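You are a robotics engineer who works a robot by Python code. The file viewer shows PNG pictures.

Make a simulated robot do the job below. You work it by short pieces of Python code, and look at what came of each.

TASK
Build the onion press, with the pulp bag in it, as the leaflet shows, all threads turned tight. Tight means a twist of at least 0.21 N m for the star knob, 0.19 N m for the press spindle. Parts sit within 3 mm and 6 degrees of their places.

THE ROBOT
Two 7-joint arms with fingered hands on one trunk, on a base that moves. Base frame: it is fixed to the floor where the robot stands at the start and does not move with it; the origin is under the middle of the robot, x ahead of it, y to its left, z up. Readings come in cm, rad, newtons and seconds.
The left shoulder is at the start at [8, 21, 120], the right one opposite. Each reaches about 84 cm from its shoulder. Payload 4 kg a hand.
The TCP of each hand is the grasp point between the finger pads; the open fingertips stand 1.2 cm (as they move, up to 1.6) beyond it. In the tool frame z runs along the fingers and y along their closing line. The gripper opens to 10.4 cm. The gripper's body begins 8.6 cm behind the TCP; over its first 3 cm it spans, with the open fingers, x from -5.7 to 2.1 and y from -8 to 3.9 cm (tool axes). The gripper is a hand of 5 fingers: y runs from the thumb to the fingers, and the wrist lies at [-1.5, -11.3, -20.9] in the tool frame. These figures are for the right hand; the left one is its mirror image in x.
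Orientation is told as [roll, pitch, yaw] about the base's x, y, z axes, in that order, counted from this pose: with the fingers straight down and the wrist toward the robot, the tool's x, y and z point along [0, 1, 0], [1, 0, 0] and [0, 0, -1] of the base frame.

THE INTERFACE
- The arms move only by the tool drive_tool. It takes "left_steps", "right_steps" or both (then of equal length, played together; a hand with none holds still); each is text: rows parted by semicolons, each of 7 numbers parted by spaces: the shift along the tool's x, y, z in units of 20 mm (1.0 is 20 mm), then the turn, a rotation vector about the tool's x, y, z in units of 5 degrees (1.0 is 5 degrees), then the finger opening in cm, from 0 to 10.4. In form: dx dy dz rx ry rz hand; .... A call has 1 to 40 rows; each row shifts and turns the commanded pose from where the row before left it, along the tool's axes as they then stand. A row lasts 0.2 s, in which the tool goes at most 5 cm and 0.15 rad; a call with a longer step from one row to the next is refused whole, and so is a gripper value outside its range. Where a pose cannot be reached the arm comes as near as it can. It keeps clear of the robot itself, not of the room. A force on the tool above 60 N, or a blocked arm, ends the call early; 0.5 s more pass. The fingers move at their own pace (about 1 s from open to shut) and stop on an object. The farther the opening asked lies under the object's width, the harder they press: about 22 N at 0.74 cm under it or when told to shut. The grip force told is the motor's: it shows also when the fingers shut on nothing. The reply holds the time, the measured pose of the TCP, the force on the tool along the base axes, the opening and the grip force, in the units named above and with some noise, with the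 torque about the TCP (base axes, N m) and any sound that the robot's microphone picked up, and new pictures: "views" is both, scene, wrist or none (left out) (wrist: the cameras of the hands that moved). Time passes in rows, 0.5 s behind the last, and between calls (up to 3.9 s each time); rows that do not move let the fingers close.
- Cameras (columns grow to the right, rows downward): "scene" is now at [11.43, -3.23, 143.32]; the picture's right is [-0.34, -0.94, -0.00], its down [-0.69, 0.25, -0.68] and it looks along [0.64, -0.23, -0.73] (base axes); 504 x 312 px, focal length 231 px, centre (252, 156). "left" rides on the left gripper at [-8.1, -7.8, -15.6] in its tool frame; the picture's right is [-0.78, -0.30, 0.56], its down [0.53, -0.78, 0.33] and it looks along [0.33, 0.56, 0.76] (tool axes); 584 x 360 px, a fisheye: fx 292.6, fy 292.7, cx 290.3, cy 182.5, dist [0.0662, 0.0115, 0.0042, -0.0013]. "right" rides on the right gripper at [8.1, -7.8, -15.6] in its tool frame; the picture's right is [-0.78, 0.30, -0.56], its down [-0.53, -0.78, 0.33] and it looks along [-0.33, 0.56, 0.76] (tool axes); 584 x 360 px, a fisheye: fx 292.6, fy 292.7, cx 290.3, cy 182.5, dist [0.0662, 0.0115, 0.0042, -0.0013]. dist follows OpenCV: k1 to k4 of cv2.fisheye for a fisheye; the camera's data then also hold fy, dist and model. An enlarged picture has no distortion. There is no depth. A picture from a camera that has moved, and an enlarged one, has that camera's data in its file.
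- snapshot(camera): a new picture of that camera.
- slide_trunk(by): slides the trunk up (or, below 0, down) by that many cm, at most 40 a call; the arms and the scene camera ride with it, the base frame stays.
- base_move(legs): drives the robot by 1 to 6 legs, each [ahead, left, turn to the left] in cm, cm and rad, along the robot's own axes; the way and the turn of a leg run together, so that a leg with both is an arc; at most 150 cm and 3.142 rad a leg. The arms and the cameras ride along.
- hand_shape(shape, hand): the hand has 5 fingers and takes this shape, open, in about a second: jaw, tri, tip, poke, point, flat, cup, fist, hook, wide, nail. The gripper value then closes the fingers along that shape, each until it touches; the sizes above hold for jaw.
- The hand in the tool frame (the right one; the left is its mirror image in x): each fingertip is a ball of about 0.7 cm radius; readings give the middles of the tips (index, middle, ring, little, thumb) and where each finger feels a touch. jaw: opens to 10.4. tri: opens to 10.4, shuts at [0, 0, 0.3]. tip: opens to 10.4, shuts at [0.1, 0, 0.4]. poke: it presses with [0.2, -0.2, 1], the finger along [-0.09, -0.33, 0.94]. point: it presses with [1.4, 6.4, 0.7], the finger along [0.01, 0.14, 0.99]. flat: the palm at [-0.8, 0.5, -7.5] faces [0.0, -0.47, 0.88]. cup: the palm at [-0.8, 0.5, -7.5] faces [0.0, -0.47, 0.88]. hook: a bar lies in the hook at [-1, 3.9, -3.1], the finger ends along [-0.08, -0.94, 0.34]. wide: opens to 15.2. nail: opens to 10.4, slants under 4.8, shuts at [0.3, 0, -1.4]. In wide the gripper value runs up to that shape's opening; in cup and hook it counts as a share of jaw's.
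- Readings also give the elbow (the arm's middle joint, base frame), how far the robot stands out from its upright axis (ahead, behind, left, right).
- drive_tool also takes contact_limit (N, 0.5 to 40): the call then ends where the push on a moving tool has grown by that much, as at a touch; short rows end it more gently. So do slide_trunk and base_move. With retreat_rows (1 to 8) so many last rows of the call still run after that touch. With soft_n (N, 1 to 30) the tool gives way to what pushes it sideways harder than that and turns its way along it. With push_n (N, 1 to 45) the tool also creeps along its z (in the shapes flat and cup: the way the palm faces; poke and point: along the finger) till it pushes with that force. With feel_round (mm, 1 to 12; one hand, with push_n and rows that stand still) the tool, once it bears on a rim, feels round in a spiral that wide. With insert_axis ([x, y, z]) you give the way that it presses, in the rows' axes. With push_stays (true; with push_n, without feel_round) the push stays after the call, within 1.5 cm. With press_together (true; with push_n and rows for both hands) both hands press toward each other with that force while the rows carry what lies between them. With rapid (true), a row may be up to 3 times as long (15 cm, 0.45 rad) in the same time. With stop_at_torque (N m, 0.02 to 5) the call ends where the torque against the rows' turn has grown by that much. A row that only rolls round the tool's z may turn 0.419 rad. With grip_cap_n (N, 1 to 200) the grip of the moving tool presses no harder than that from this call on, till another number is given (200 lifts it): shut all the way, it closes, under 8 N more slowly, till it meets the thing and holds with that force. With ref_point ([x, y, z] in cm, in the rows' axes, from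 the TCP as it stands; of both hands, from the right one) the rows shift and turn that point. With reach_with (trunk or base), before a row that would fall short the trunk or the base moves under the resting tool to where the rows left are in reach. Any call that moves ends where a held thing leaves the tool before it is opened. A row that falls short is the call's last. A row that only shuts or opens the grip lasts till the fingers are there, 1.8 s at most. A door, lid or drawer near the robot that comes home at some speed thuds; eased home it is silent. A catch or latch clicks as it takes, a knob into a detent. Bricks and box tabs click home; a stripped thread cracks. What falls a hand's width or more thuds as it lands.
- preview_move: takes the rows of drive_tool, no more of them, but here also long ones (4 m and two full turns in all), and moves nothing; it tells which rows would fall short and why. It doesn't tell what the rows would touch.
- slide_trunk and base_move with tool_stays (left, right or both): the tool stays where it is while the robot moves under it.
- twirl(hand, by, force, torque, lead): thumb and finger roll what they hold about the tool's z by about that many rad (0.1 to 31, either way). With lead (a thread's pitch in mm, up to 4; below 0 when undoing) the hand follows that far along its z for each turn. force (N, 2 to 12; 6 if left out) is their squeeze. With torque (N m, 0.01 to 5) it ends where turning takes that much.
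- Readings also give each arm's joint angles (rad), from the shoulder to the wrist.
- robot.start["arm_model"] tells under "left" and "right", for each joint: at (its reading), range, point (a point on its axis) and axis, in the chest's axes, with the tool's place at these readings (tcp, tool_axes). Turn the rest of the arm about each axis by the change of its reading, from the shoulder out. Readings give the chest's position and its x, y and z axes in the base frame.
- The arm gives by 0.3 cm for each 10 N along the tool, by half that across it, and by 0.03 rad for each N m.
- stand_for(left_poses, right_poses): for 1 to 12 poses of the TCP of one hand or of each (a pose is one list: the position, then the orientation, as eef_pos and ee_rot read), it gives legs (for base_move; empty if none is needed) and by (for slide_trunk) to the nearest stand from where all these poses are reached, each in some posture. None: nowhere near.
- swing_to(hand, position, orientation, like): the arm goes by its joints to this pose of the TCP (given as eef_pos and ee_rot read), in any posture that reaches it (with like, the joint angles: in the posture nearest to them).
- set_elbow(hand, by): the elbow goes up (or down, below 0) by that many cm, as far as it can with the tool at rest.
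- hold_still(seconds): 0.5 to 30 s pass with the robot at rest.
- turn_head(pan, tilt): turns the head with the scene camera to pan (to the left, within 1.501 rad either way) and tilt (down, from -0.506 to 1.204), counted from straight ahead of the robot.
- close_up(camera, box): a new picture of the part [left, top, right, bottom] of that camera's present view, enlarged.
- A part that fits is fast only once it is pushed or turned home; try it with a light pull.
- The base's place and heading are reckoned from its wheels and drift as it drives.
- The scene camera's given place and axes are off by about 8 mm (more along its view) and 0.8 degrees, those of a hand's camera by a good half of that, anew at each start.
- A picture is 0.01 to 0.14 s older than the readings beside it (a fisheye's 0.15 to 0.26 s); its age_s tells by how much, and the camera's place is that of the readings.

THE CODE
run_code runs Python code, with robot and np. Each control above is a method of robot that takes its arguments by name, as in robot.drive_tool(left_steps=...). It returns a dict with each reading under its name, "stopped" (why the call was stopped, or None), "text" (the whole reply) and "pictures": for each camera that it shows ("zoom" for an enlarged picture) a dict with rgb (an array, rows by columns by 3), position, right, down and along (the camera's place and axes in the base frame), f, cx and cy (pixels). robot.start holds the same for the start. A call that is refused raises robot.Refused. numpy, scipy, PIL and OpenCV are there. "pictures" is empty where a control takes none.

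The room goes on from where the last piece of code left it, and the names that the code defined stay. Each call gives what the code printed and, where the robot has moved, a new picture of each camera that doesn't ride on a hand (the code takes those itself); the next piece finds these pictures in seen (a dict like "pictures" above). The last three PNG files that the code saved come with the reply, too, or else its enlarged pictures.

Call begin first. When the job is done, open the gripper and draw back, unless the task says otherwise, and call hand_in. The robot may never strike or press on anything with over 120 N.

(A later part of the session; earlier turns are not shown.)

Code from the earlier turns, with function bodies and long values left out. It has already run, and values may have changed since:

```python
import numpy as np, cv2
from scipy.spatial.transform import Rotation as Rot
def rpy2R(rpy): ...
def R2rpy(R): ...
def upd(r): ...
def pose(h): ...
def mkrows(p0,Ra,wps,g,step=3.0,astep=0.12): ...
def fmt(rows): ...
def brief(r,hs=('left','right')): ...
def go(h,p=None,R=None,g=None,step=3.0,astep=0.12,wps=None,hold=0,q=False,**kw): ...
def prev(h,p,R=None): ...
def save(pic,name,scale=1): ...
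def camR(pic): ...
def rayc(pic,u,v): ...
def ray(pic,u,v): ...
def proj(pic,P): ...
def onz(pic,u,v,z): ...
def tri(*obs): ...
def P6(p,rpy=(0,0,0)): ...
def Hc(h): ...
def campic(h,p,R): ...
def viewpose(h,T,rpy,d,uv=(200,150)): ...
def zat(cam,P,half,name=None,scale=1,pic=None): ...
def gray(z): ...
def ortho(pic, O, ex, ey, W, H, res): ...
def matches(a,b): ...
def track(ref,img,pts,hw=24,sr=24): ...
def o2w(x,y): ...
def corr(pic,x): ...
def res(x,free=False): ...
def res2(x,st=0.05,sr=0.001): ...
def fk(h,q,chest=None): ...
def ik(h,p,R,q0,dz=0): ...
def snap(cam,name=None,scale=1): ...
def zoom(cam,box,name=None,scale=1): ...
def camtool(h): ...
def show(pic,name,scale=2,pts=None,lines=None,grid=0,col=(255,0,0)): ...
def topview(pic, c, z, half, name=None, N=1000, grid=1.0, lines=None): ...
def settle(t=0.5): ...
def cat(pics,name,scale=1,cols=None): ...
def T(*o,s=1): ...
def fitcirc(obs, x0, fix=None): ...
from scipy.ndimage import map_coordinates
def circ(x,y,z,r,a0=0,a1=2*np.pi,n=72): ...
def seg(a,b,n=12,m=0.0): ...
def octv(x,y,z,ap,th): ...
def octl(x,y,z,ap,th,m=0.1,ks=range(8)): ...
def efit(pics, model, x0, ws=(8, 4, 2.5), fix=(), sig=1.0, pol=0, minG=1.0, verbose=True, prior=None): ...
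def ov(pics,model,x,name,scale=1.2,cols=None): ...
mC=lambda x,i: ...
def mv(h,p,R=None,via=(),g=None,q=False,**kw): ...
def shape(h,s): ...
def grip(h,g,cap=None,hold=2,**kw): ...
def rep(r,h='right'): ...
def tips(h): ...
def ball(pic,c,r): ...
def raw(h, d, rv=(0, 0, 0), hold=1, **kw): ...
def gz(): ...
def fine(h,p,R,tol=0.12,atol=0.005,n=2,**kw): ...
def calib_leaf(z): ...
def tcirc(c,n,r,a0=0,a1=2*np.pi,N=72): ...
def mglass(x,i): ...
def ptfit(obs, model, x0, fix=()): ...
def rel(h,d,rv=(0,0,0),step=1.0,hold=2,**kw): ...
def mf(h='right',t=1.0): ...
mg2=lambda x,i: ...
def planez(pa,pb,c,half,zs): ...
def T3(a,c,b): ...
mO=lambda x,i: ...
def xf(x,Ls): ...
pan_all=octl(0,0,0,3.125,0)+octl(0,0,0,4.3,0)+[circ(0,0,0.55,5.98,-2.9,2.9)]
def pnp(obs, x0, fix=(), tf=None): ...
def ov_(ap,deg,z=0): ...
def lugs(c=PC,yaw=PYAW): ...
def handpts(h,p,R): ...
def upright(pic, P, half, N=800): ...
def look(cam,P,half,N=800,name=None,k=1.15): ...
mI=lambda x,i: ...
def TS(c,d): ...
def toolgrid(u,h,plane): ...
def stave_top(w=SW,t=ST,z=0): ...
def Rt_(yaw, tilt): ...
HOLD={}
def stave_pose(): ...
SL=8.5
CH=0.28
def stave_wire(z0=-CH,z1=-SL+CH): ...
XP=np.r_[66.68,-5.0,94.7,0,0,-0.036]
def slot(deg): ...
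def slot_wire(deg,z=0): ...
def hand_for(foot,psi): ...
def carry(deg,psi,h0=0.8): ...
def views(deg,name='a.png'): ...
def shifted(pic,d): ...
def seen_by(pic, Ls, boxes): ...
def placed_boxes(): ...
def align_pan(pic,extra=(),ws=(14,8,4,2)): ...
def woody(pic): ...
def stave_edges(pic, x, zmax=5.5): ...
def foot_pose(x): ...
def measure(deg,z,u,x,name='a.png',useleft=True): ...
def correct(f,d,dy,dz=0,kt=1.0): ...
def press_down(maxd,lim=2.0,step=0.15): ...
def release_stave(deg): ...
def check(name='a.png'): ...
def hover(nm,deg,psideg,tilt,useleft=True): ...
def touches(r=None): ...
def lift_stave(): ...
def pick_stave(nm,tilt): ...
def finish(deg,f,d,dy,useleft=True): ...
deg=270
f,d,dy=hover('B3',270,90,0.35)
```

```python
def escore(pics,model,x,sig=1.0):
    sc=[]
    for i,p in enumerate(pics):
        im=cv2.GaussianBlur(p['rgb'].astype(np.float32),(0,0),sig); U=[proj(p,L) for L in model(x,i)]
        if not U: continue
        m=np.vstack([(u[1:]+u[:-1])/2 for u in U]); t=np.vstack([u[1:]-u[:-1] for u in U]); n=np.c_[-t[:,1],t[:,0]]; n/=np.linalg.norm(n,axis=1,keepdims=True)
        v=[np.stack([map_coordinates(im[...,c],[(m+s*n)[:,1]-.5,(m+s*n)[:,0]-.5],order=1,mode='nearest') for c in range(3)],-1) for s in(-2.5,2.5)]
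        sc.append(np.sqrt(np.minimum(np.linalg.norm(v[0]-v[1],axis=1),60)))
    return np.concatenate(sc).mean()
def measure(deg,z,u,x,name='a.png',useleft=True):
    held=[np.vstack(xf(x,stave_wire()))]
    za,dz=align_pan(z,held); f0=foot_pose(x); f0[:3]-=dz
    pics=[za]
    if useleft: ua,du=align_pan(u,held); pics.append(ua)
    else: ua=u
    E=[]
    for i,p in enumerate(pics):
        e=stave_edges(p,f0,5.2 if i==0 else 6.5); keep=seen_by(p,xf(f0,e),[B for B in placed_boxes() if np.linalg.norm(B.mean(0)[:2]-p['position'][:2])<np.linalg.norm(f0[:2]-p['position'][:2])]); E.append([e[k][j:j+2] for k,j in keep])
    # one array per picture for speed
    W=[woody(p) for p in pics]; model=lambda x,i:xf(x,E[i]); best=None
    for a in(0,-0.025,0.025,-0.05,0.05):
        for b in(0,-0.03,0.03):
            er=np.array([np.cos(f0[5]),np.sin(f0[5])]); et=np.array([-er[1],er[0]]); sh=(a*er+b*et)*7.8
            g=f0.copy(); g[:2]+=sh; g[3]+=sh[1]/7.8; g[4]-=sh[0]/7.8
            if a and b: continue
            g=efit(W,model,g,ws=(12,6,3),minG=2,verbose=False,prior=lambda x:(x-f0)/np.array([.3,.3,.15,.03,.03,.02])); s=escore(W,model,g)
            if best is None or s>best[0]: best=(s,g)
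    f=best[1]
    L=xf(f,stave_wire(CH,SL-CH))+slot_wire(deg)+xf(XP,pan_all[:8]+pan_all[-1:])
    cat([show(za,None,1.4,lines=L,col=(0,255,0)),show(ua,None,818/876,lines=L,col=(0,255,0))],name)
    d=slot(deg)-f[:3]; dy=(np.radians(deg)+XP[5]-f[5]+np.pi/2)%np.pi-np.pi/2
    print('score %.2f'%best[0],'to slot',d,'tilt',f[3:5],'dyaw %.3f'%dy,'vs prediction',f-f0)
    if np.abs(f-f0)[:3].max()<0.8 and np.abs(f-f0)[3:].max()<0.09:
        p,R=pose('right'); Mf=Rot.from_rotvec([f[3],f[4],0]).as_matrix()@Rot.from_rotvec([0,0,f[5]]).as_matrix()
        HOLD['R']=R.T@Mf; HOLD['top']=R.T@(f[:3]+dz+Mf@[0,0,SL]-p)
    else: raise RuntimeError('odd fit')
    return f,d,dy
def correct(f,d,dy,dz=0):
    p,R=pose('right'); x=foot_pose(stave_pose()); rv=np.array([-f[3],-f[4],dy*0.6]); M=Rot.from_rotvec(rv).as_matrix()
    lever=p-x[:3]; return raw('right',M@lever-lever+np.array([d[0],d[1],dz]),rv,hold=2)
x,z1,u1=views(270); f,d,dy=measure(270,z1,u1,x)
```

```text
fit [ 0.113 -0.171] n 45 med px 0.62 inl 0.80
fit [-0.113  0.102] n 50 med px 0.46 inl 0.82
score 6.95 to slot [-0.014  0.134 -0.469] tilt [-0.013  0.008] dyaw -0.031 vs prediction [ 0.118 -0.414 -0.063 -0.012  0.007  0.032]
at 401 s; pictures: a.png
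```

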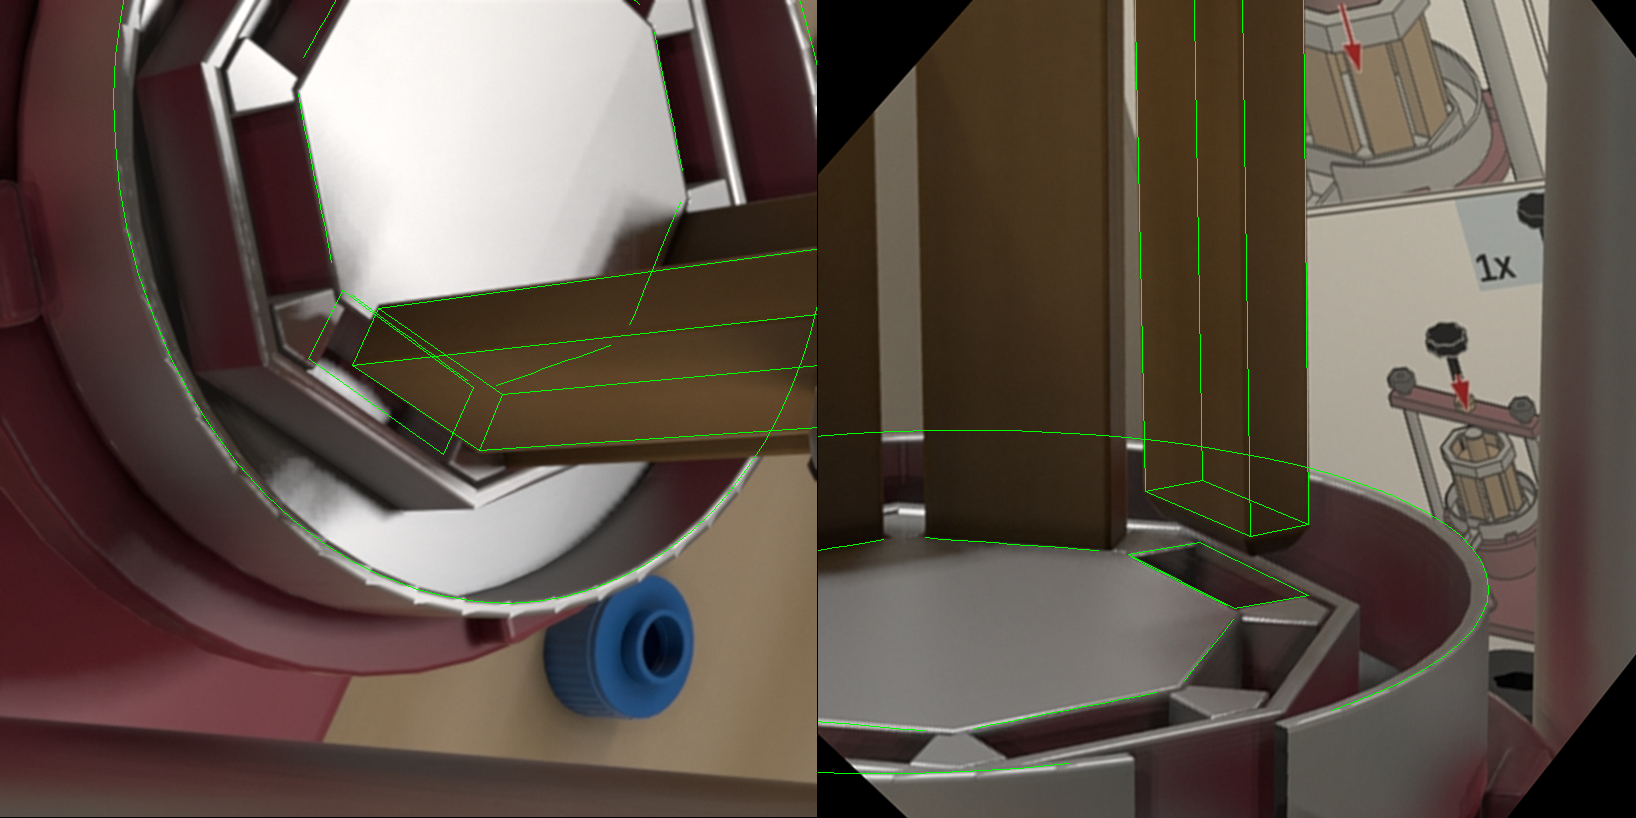

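```python
za,ua=finish(270,f,d,dy)
```

```text
fit [ 0.142 -0.067] n 45 med px 0.48 inl 0.76
fit [-0.132  0.094] n 51 med px 0.58 inl 0.86
score 6.77 to slot [ 0.021 -0.163 -0.384] tilt [ 0.015 -0.003] dyaw 0.004 vs prediction [-0.044  0.006  0.1    0.012  0.001 -0.015]
fit [ 0.081 -0.072] n 48 med px 0.57 inl 0.90
fit [-0.118  0.091] n 50 med px 0.48 inl 0.90
score 6.83 to slot [ 0.032 -0.036 -0.436] tilt [0.001 0.004] dyaw 0.004 vs prediction [-0.007 -0.1   -0.157  0.004  0.001  0.001]
went 0.55 stopped F [-0.01  0.06  0.52]
depth 0.11
Traceback (most recent call last):
  File "code87", line 2, in <module>
    za,ua=finish(270,f,d,dy)
          ~~~~~~^^^^^^^^^^^^
  File "code83", line 12, in finish
    u=look('left',[66.6,-5,99],9,N=876); z=zat('right',slot(deg)+[0,0,2.5],70); cat([show(z,None,1.5),u],'a.png'); raise RuntimeError('depth')
                                                                                                                   ^^^^^^^^^^^^^^^^^^^^^^^^^^^
RuntimeError: depth
at 405 s; pictures: scene, b.png, a.png
```

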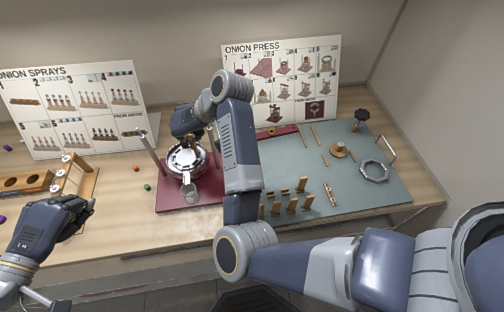

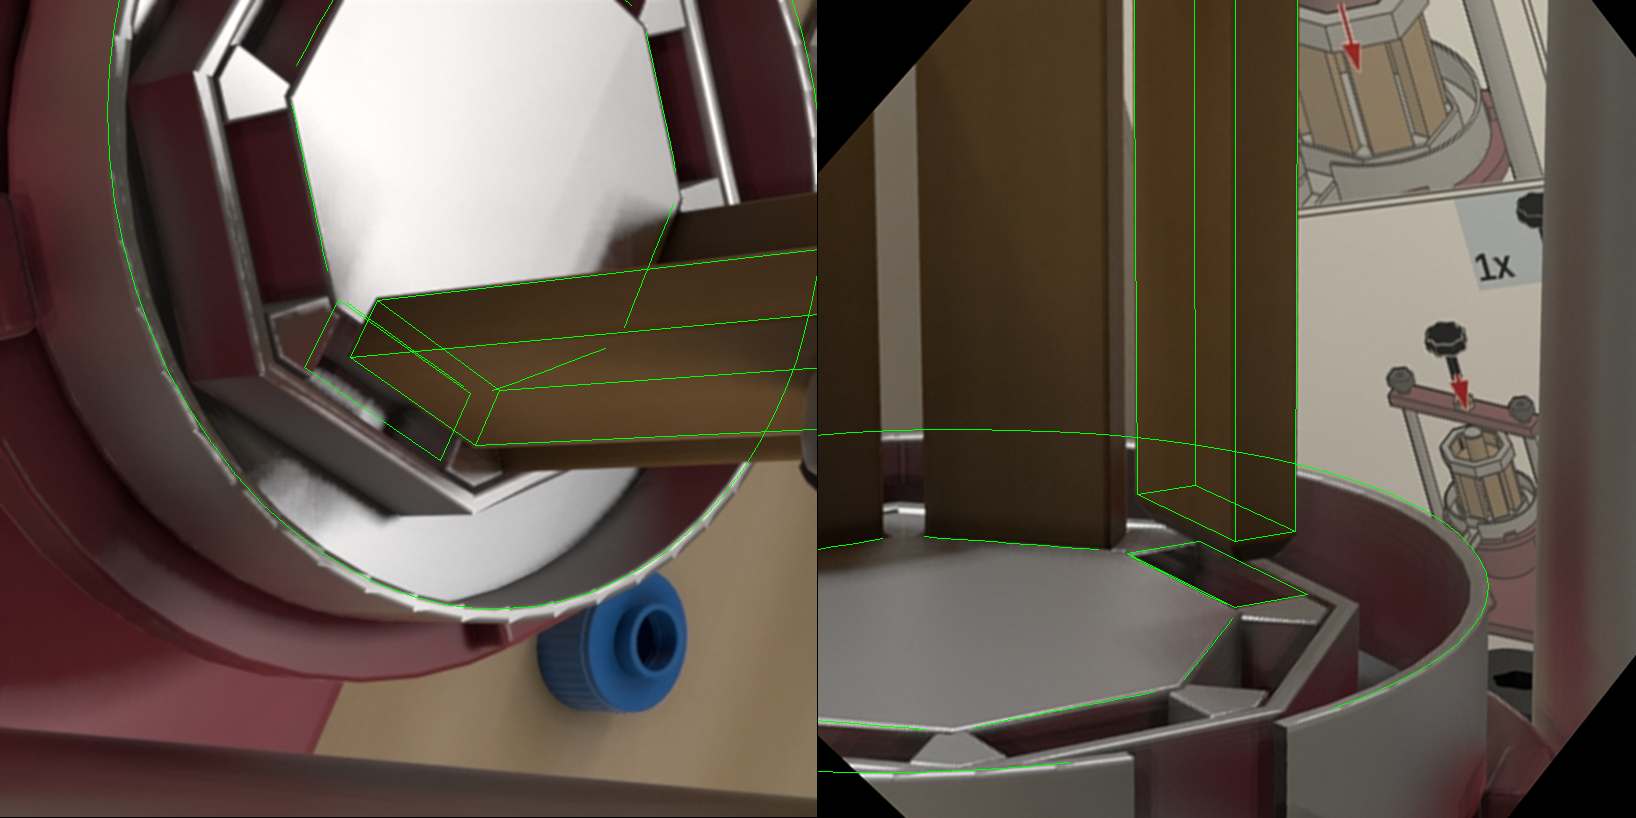

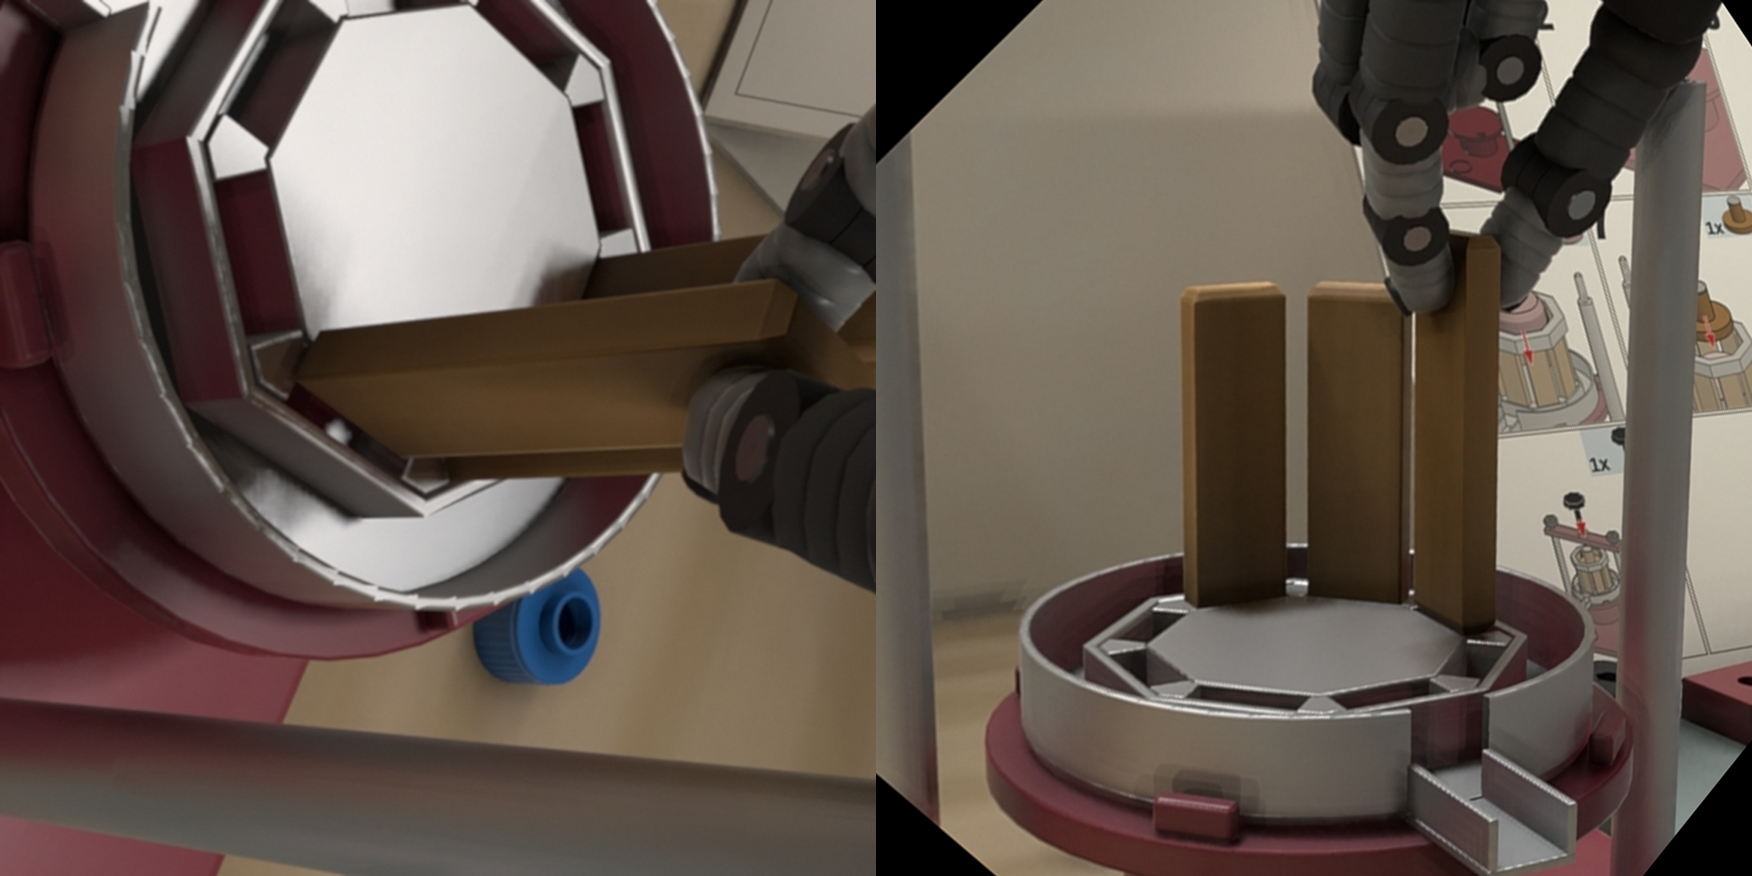

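```python
r=raw('right',[0,-0.1,0]); print(mf(t=0.5))
r,dz,fm=press_down(1.6,3.0)
u=look('left',[66.6,-5,99],9,N=876); z=zat('right',slot(deg)+[0,0,2.5],70); cat([show(z,None,1.5),u],'a.png')
```

```text
[0.65 0.02 1.92]
went -0.07 stopped F [0.17 0.27 1.52]
at 408 s; pictures: scene, a.png
```

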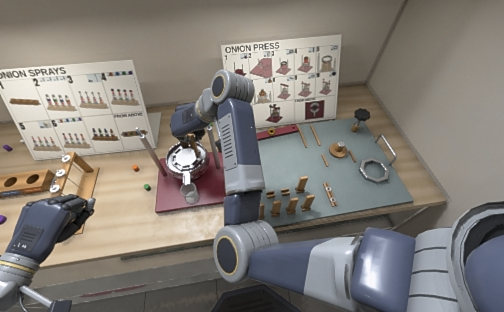

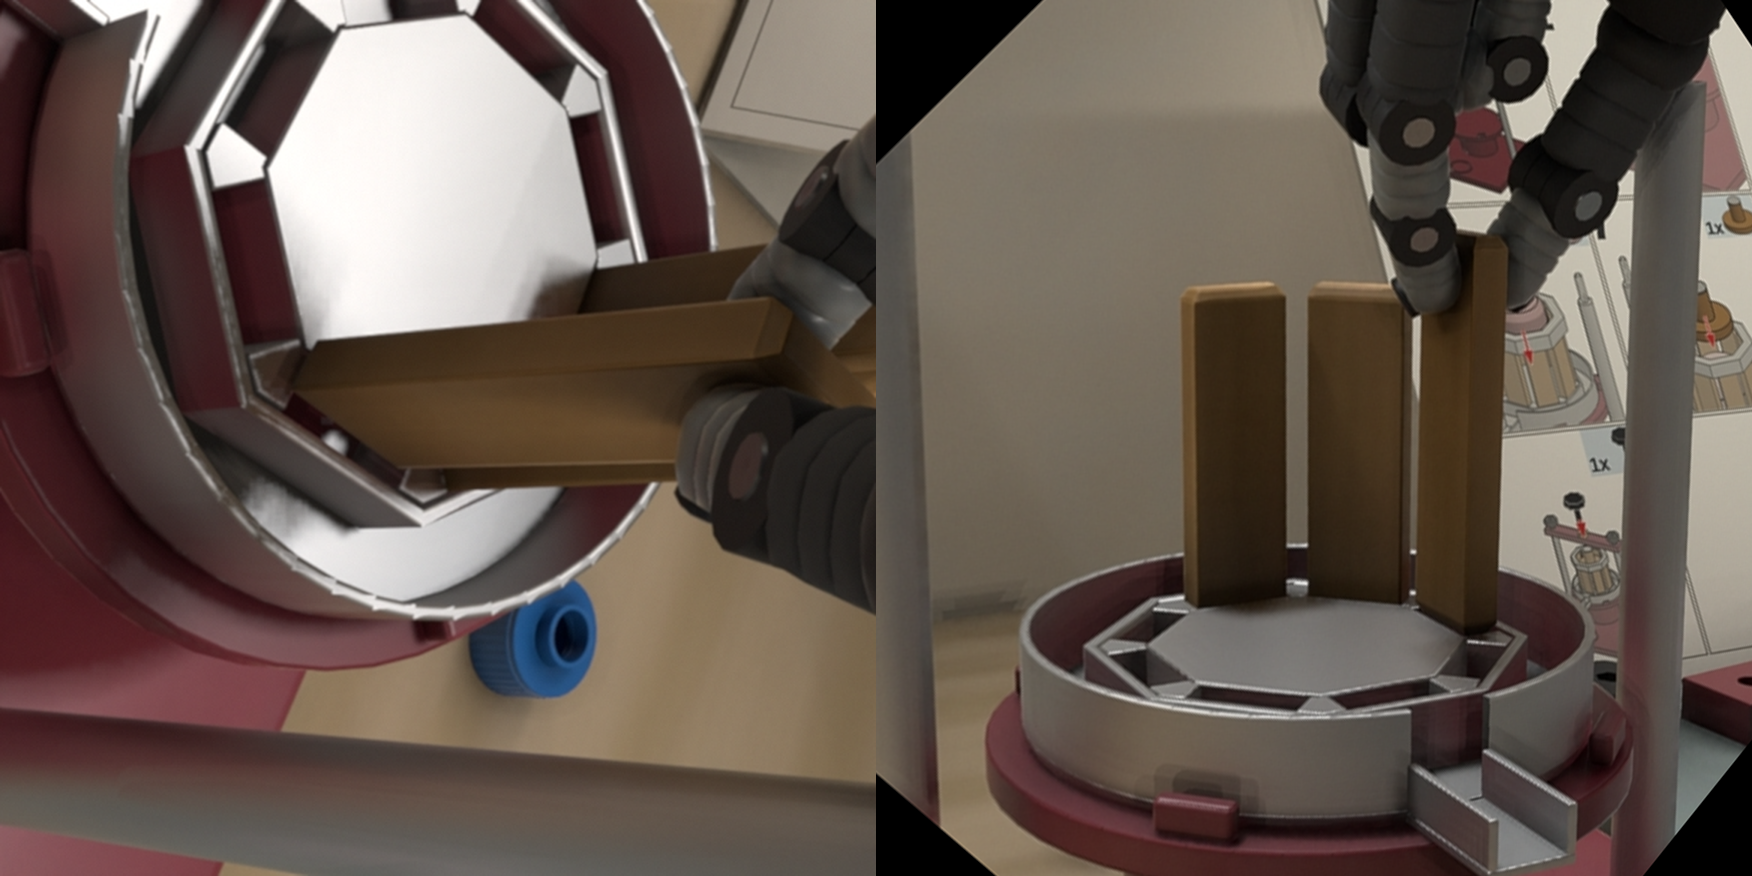

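```python
r=raw('right',[0,0,0.45],hold=2); print(mf(t=0.5))
x,z1,u1=views(270); f,d,dy=measure(270,z1,u1,x)
z=look('right',slot(270),2.5,N=800); u=look('left',slot(270)+[0,0,0.3],2.2,N=800); cat([z,u],'b.png')
```

```text
[ 0.34 -0.1   0.21]
fit [ 0.159 -0.147] n 44 med px 0.78 inl 0.73
fit [-0.111  0.095] n 50 med px 0.46 inl 0.80
score 6.73 to slot [ 0.185 -0.023 -0.242] tilt [0.002 0.006] dyaw 0.003 vs prediction [-0.152  0.279  0.141 -0.001  0.004 -0.002]
at 409 s; pictures: scene, a.png, b.png
```

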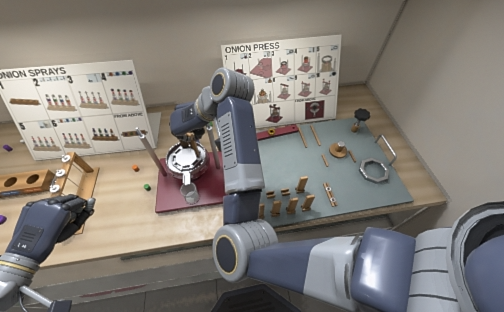

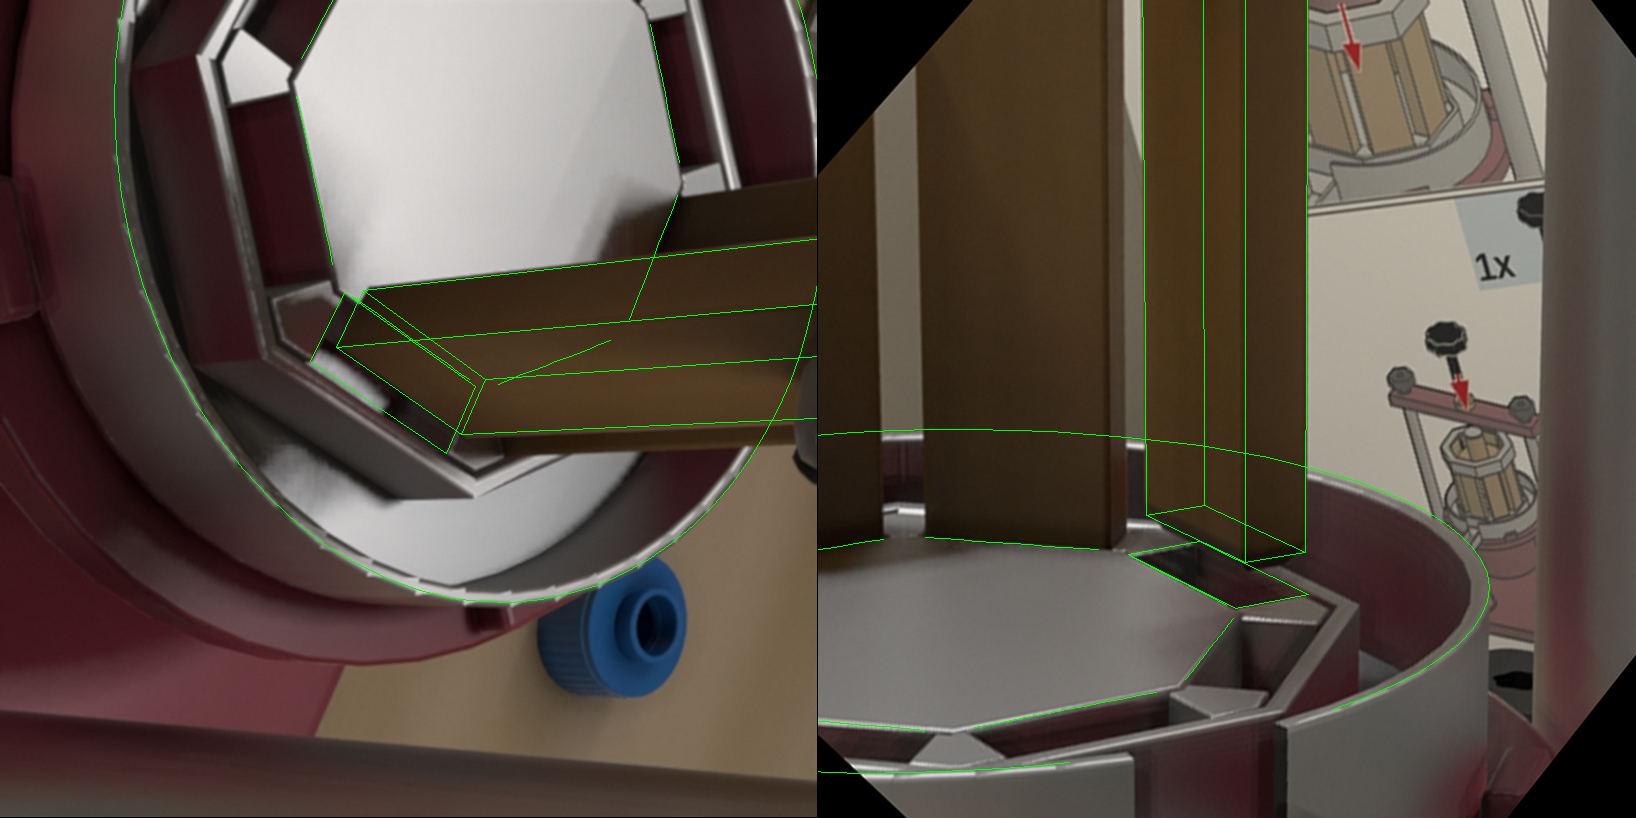

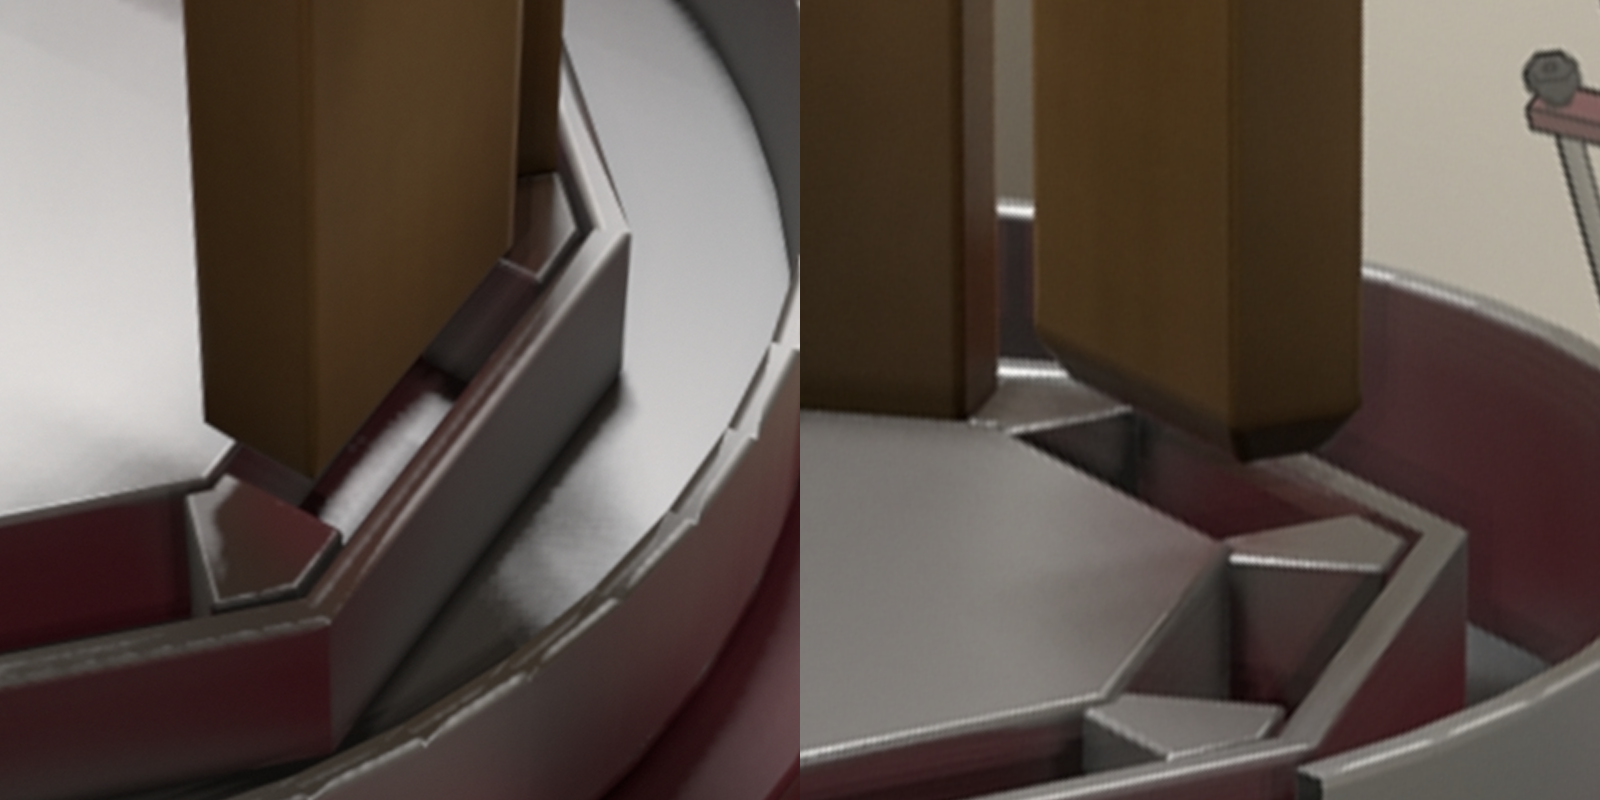

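```python
r=raw('right',[0.18,-0.05,-0.05],hold=2)
x,z1,u1=views(270); f,d,dy=measure(270,z1,u1,x,'b.png')
def insert(deg,d):
    r,dz,fm=press_down(-d[2]+1.75,2.5)
    depth=dz+d[2]; print('depth %.2f'%depth)
    return 1.15<depth<1.75 and np.linalg.norm(fm[:2])<1.2
def finish(deg,f,d,dy,useleft=True):
    for att in range(3):
        for i in range(4):
            if np.linalg.norm(d[:2])<0.085 and np.abs(f[3:5]).max()<0.018 and abs(dy)<0.04: break
            if np.linalg.norm(d[:2])>0.8: raise RuntimeError('far')
            k=1.0 if np.linalg.norm(d[:2])>0.25 else 0.75
            correct(f,d*k,dy,max(-0.25,min(-0.03,d[2]+0.3)) if d[2]<-0.15 else 0.15)
            x,z1,u1=views(deg,'b.png'); f,d,dy=measure(deg,z1,u1,x,'b.png',useleft)
        if np.linalg.norm(d[:2])>0.13: raise RuntimeError('not converged')
        z0=pose('right')[0][2]
        if insert(deg,d): release_stave(deg); return check()
        if z0-pose('right')[0][2]+d[2]>0.6: raise RuntimeError('stuck midway')
        raw('right',[0,0,0.7],hold=1); raw('right',[0,0,-0.2],hold=2)
        x,z1,u1=views(deg,'b.png'); f,d,dy=measure(deg,z1,u1,x,'b.png',useleft)
    raise RuntimeError('no luck')
za,ua=finish(270,f,d,dy)
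```

```text
fit [ 0.156 -0.077] n 46 med px 0.26 inl 0.80
fit [-0.113  0.092] n 50 med px 0.45 inl 0.88
score 6.85 to slot [-0.121  0.077 -0.255] tilt [-0.001  0.004] dyaw 0.001 vs prediction [ 0.203 -0.127 -0.062 -0.004 -0.002  0.001]
fit [ 0.136 -0.126] n 46 med px 0.32 inl 0.78
fit [-0.11   0.086] n 51 med px 0.49 inl 0.82
score 6.87 to slot [-0.036  0.06  -0.208] tilt [-0.003  0.001] dyaw -0.001 vs prediction [-0.09   0.192  0.115 -0.002 -0.001  0.002]
went 1.58 stopped F [0.09 0.31 0.3 ]
depth 1.37
right_eef_pos: [66.46, -8.5, 101.6] | right_ee_rot: [-0.342, -0.04, 1.513] | right_contact_force: [-0.5, -0.1, 0.5] | right_mean force: [0.07, 0.1, 0.04] | right_torque: [-0.03, 0.0, 0.01] | right_width: 1.25 | right_grip_force: 0.0 | right_fingertips: [[0.0, 1.43, 0.44], [-0.88, -0.39, -4.94], [-2.53, -0.61, -5.53], [-3.74, -0.71, -6.44], [0.09, -1.51, 0.25]]
right_eef_pos: [66.46, -8.5, 101.61] | right_ee_rot: [-0.342, -0.04, 1.513] | right_contact_force: [-0.4, -0.8, 0.4] | right_mean force: [-0.22, 0.22, -0.02] | right_torque: [-0.01, 0.0, 0.01] | right_width: 1.86 | right_grip_force: 0.1 | right_fingertips: [[-0.05, 1.66, 0.42], [-0.83, -0.41, -4.75], [-2.54, -0.7, -5.57], [-3.64, -0.75, -6.18], [0.01, -1.84, 0.31]]
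fit [0.198 0.106] n 110 med px 0.48 inl 0.90
fit [-0.107  0.124] n 98 med px 0.63 inl 0.89
at 420 s; pictures: scene, b.png, a.png
```

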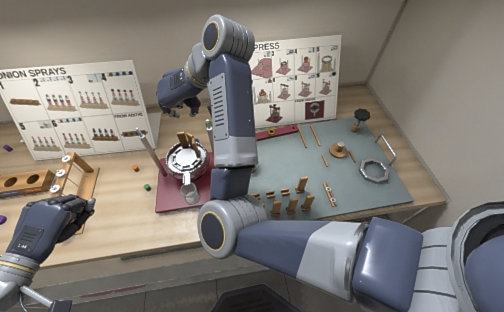

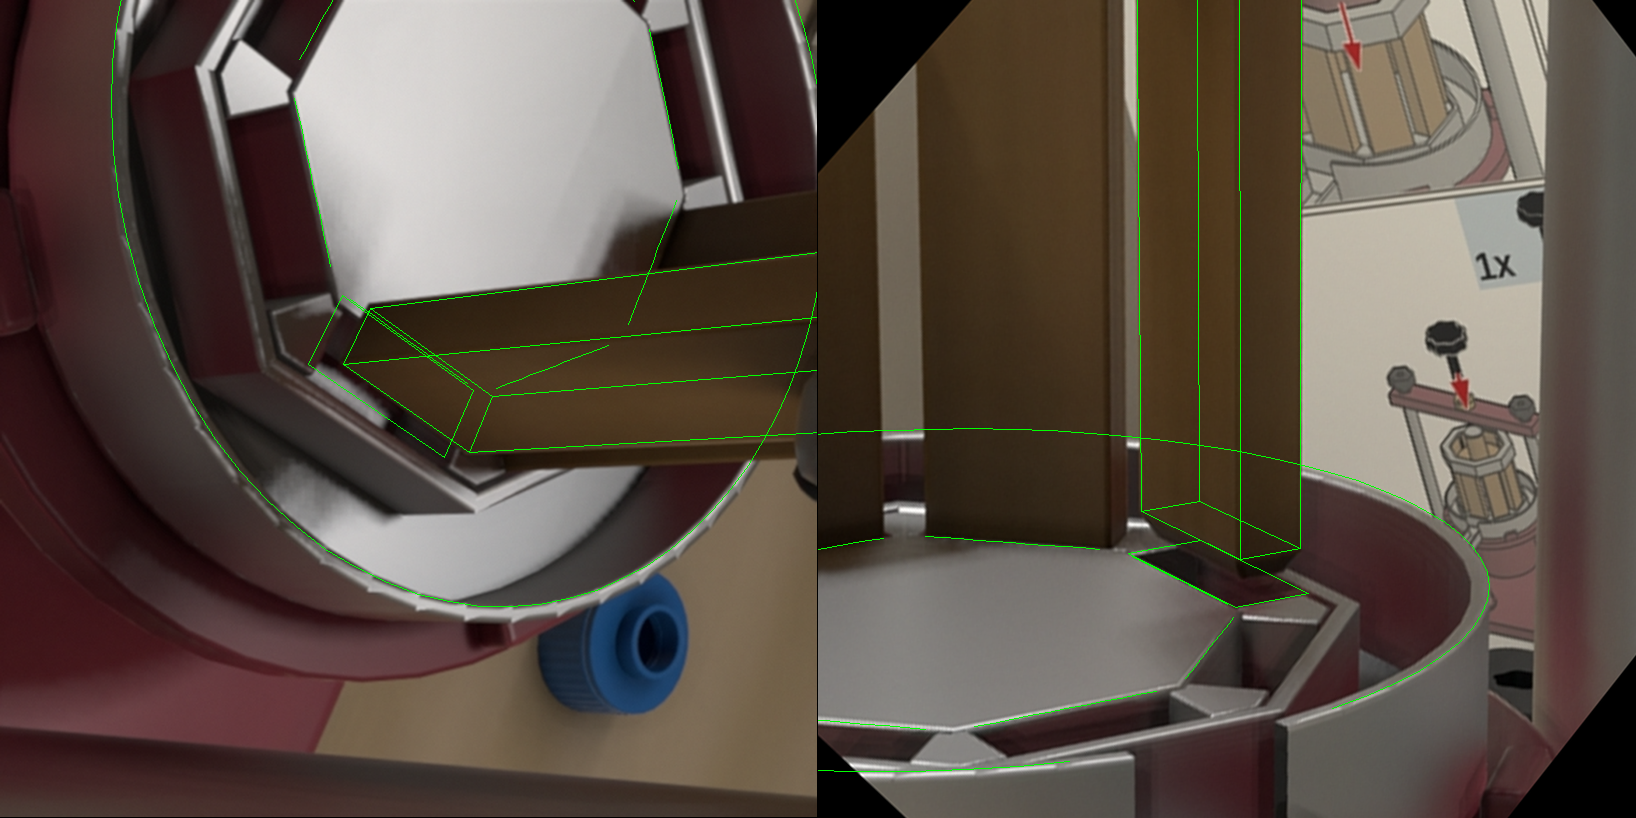

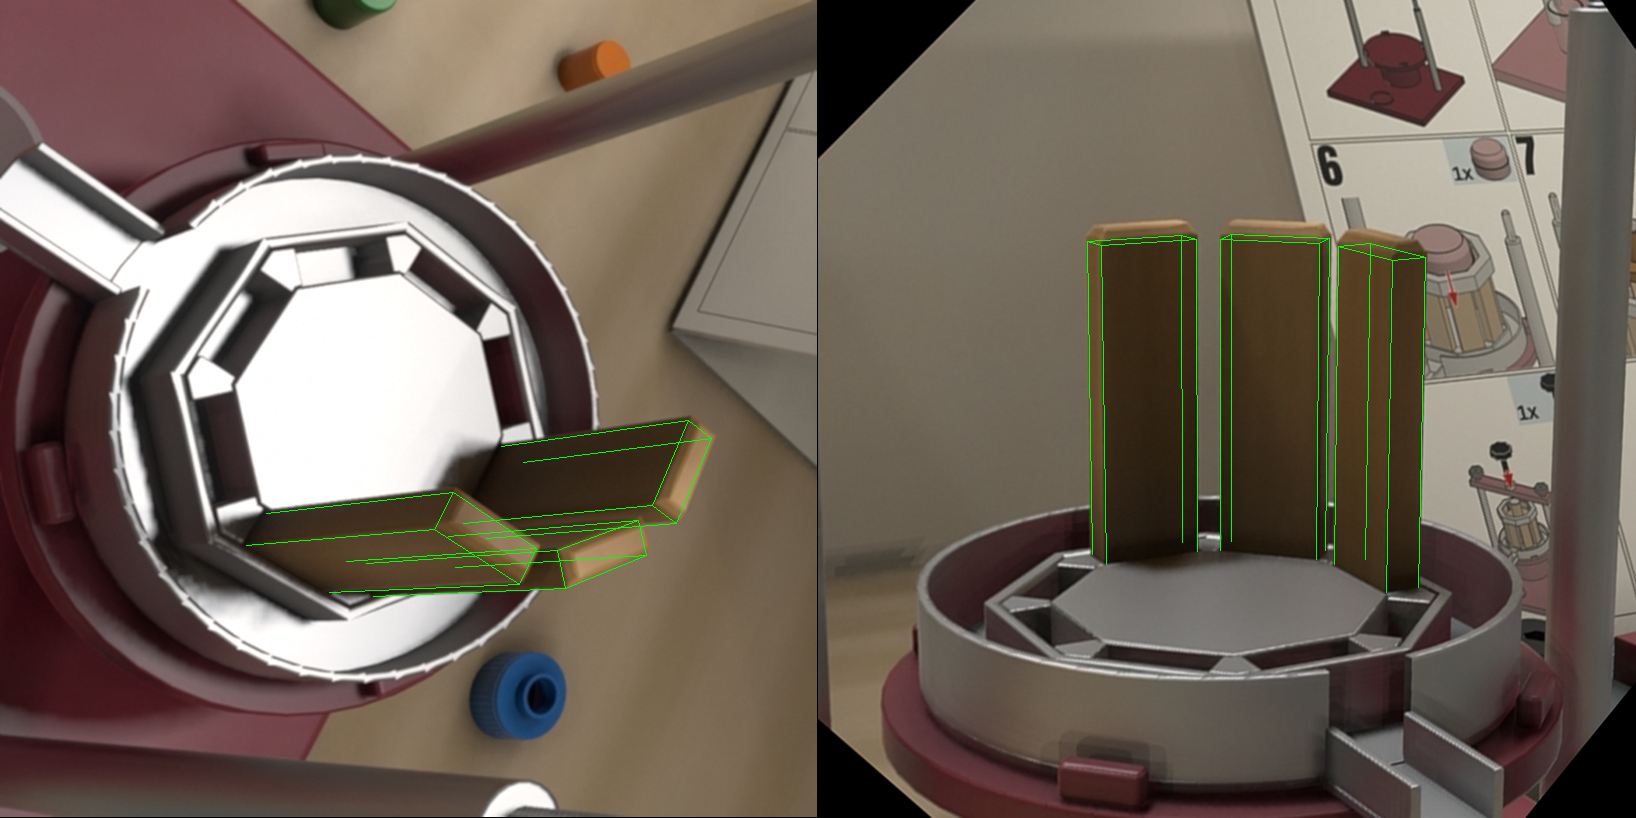

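```python
def hover(nm,deg,psideg,tilt,useleft=True):
    pick_stave(nm,tilt)
    HOLD['top']=HOLD['top']+HOLD['R']@np.array([0,0,-0.18]); HOLD['R']=HOLD['R']@Rot.from_rotvec([0,0.034,0]).as_matrix()
    carry(deg,np.radians(psideg)+XP[5],0.7)
    x,z1,u1=views(deg,'c.png'); return measure(deg,z1,u1,x,'c.png',useleft=useleft)
deg=45; f,d,dy=hover('B4',45,45,0.0)
za,ua=finish(45,f,d,dy)
```

```text
right at [52.67, -37.91, 94.28] [0.0, 0.001, -0.022] err [ 0.058 -0.057 -0.07 ] elbow [20.35, -21.75, 103.36] q [-1.414, 0.476, 1.864, 2.112, -0.112, -1.391, -0.607] w 2.15 gf 0.0
right_eef_pos: [52.66, -37.9, 94.29] | right_ee_rot: [0.0, -0.001, -0.022] | right_contact_force: [-0.4, 0.4, 0.1] | right_mean force: [-0.04, -0.21, -0.01] | right_torque: [-0.03, 0.03, -0.01] | right_width: 0.99 | right_grip_force: 7.8 | right_fingertips: [[0.11, 0.78, 0.28], [-0.78, -0.25, -5.59], [-2.47, -0.53, -6.39], [-3.59, -0.7, -6.92], [0.03, -1.08, 0.23]] | right_touch: [[0.1, 0.26, 0.24], -, -, -, [0.15, -0.5, 0.2]]
right at [69.5, -2.42, 103.55] [0.001, -0.033, 0.75] err [ 0.097  0.109 -0.102] elbow [33.61, -14.64, 113.39] q [-0.932, 1.042, 0.831, 1.136, -0.361, -1.323, -0.588] w 0.61 gf 7.8
fit [ 0.147 -0.078] n 41 med px 0.33 inl 0.90
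fit [-0.067  0.075] n 47 med px 0.50 inl 0.72
score 7.09 to slot [-0.197 -0.089 -0.632] tilt [0.024 0.004] dyaw -0.026 vs prediction [0.156 0.195 0.045 0.024 0.001 0.024]
fit [-0.089  0.059] n 41 med px 0.64 inl 0.90
fit [-0.008  0.089] n 44 med px 0.90 inl 0.68
score 7.23 to slot [-0.036 -0.055 -0.369] tilt [-0.006 -0.024] dyaw -0.016 vs prediction [-0.121 -0.222 -0.224 -0.008 -0.024  0.006]
fit [-0.015  0.053] n 34 med px 0.25 inl 0.97
fit [0.003 0.122] n 41 med px 0.36 inl 0.90
score 6.82 to slot [ 0.051  0.098 -0.46 ] tilt [-0.003  0.006] dyaw -0.013 vs prediction [-0.022 -0.025  0.113  0.001  0.004  0.006]
fit [0.015 0.087] n 25 med px 0.35 inl 0.80
fit [-0.002  0.125] n 44 med px 0.47 inl 0.82
score 6.52 to slot [ 0.005 -0.071 -0.325] tilt [-0.018 -0.058] dyaw -0.009 vs prediction [-0.028  0.113  0.092 -0.018 -0.058 -0.002]
fit [ 0.115 -0.074] n 34 med px 0.33 inl 0.94
fit [0.027 0.062] n 41 med px 0.42 inl 0.80
score 6.79 to slot [-0.065  0.026 -0.013] tilt [0.019 0.062] dyaw 0.008 vs prediction [ 0.271  0.006 -0.095  0.018  0.059 -0.007]
went 1.38 stopped F [-0.33  0.35  0.96]
depth 1.37
right_eef_pos: [69.97, -2.68, 101.67] | right_ee_rot: [0.055, 0.022, 0.712] | right_contact_force: [0.6, -0.8, -0.4] | right_mean force: [0.02, 0.26, 0.47] | right_torque: [-0.01, 0.02, 0.01] | right_width: 1.52 | right_grip_force: 0.0 | right_fingertips: [[0.1, 1.41, 0.4], [-0.77, -0.43, -5.1], [-2.47, -0.65, -5.71], [-3.53, -0.77, -6.36], [0.06, -1.51, 0.24]]
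right_eef_pos: [69.97, -2.68, 101.68] | right_ee_rot: [0.055, 0.022, 0.712] | right_contact_force: [0.3, 0.3, 0.7] | right_mean force: [0.21, 0.04, 0.01] | right_torque: [0.02, 0.0, -0.02] | right_width: 2.04 | right_grip_force: 0.0 | right_fingertips: [[0.02, 1.64, 0.39], [-0.93, -0.41, -4.7], [-2.52, -0.72, -5.42], [-3.6, -0.74, -6.18], [0.02, -1.77, 0.31]]
fit [0.02  0.002] n 80 med px 0.43 inl 0.90
fit [-0.046  0.137] n 81 med px 0.46 inl 0.85
at 459 s; pictures: scene, c.png, b.png, a.png
```

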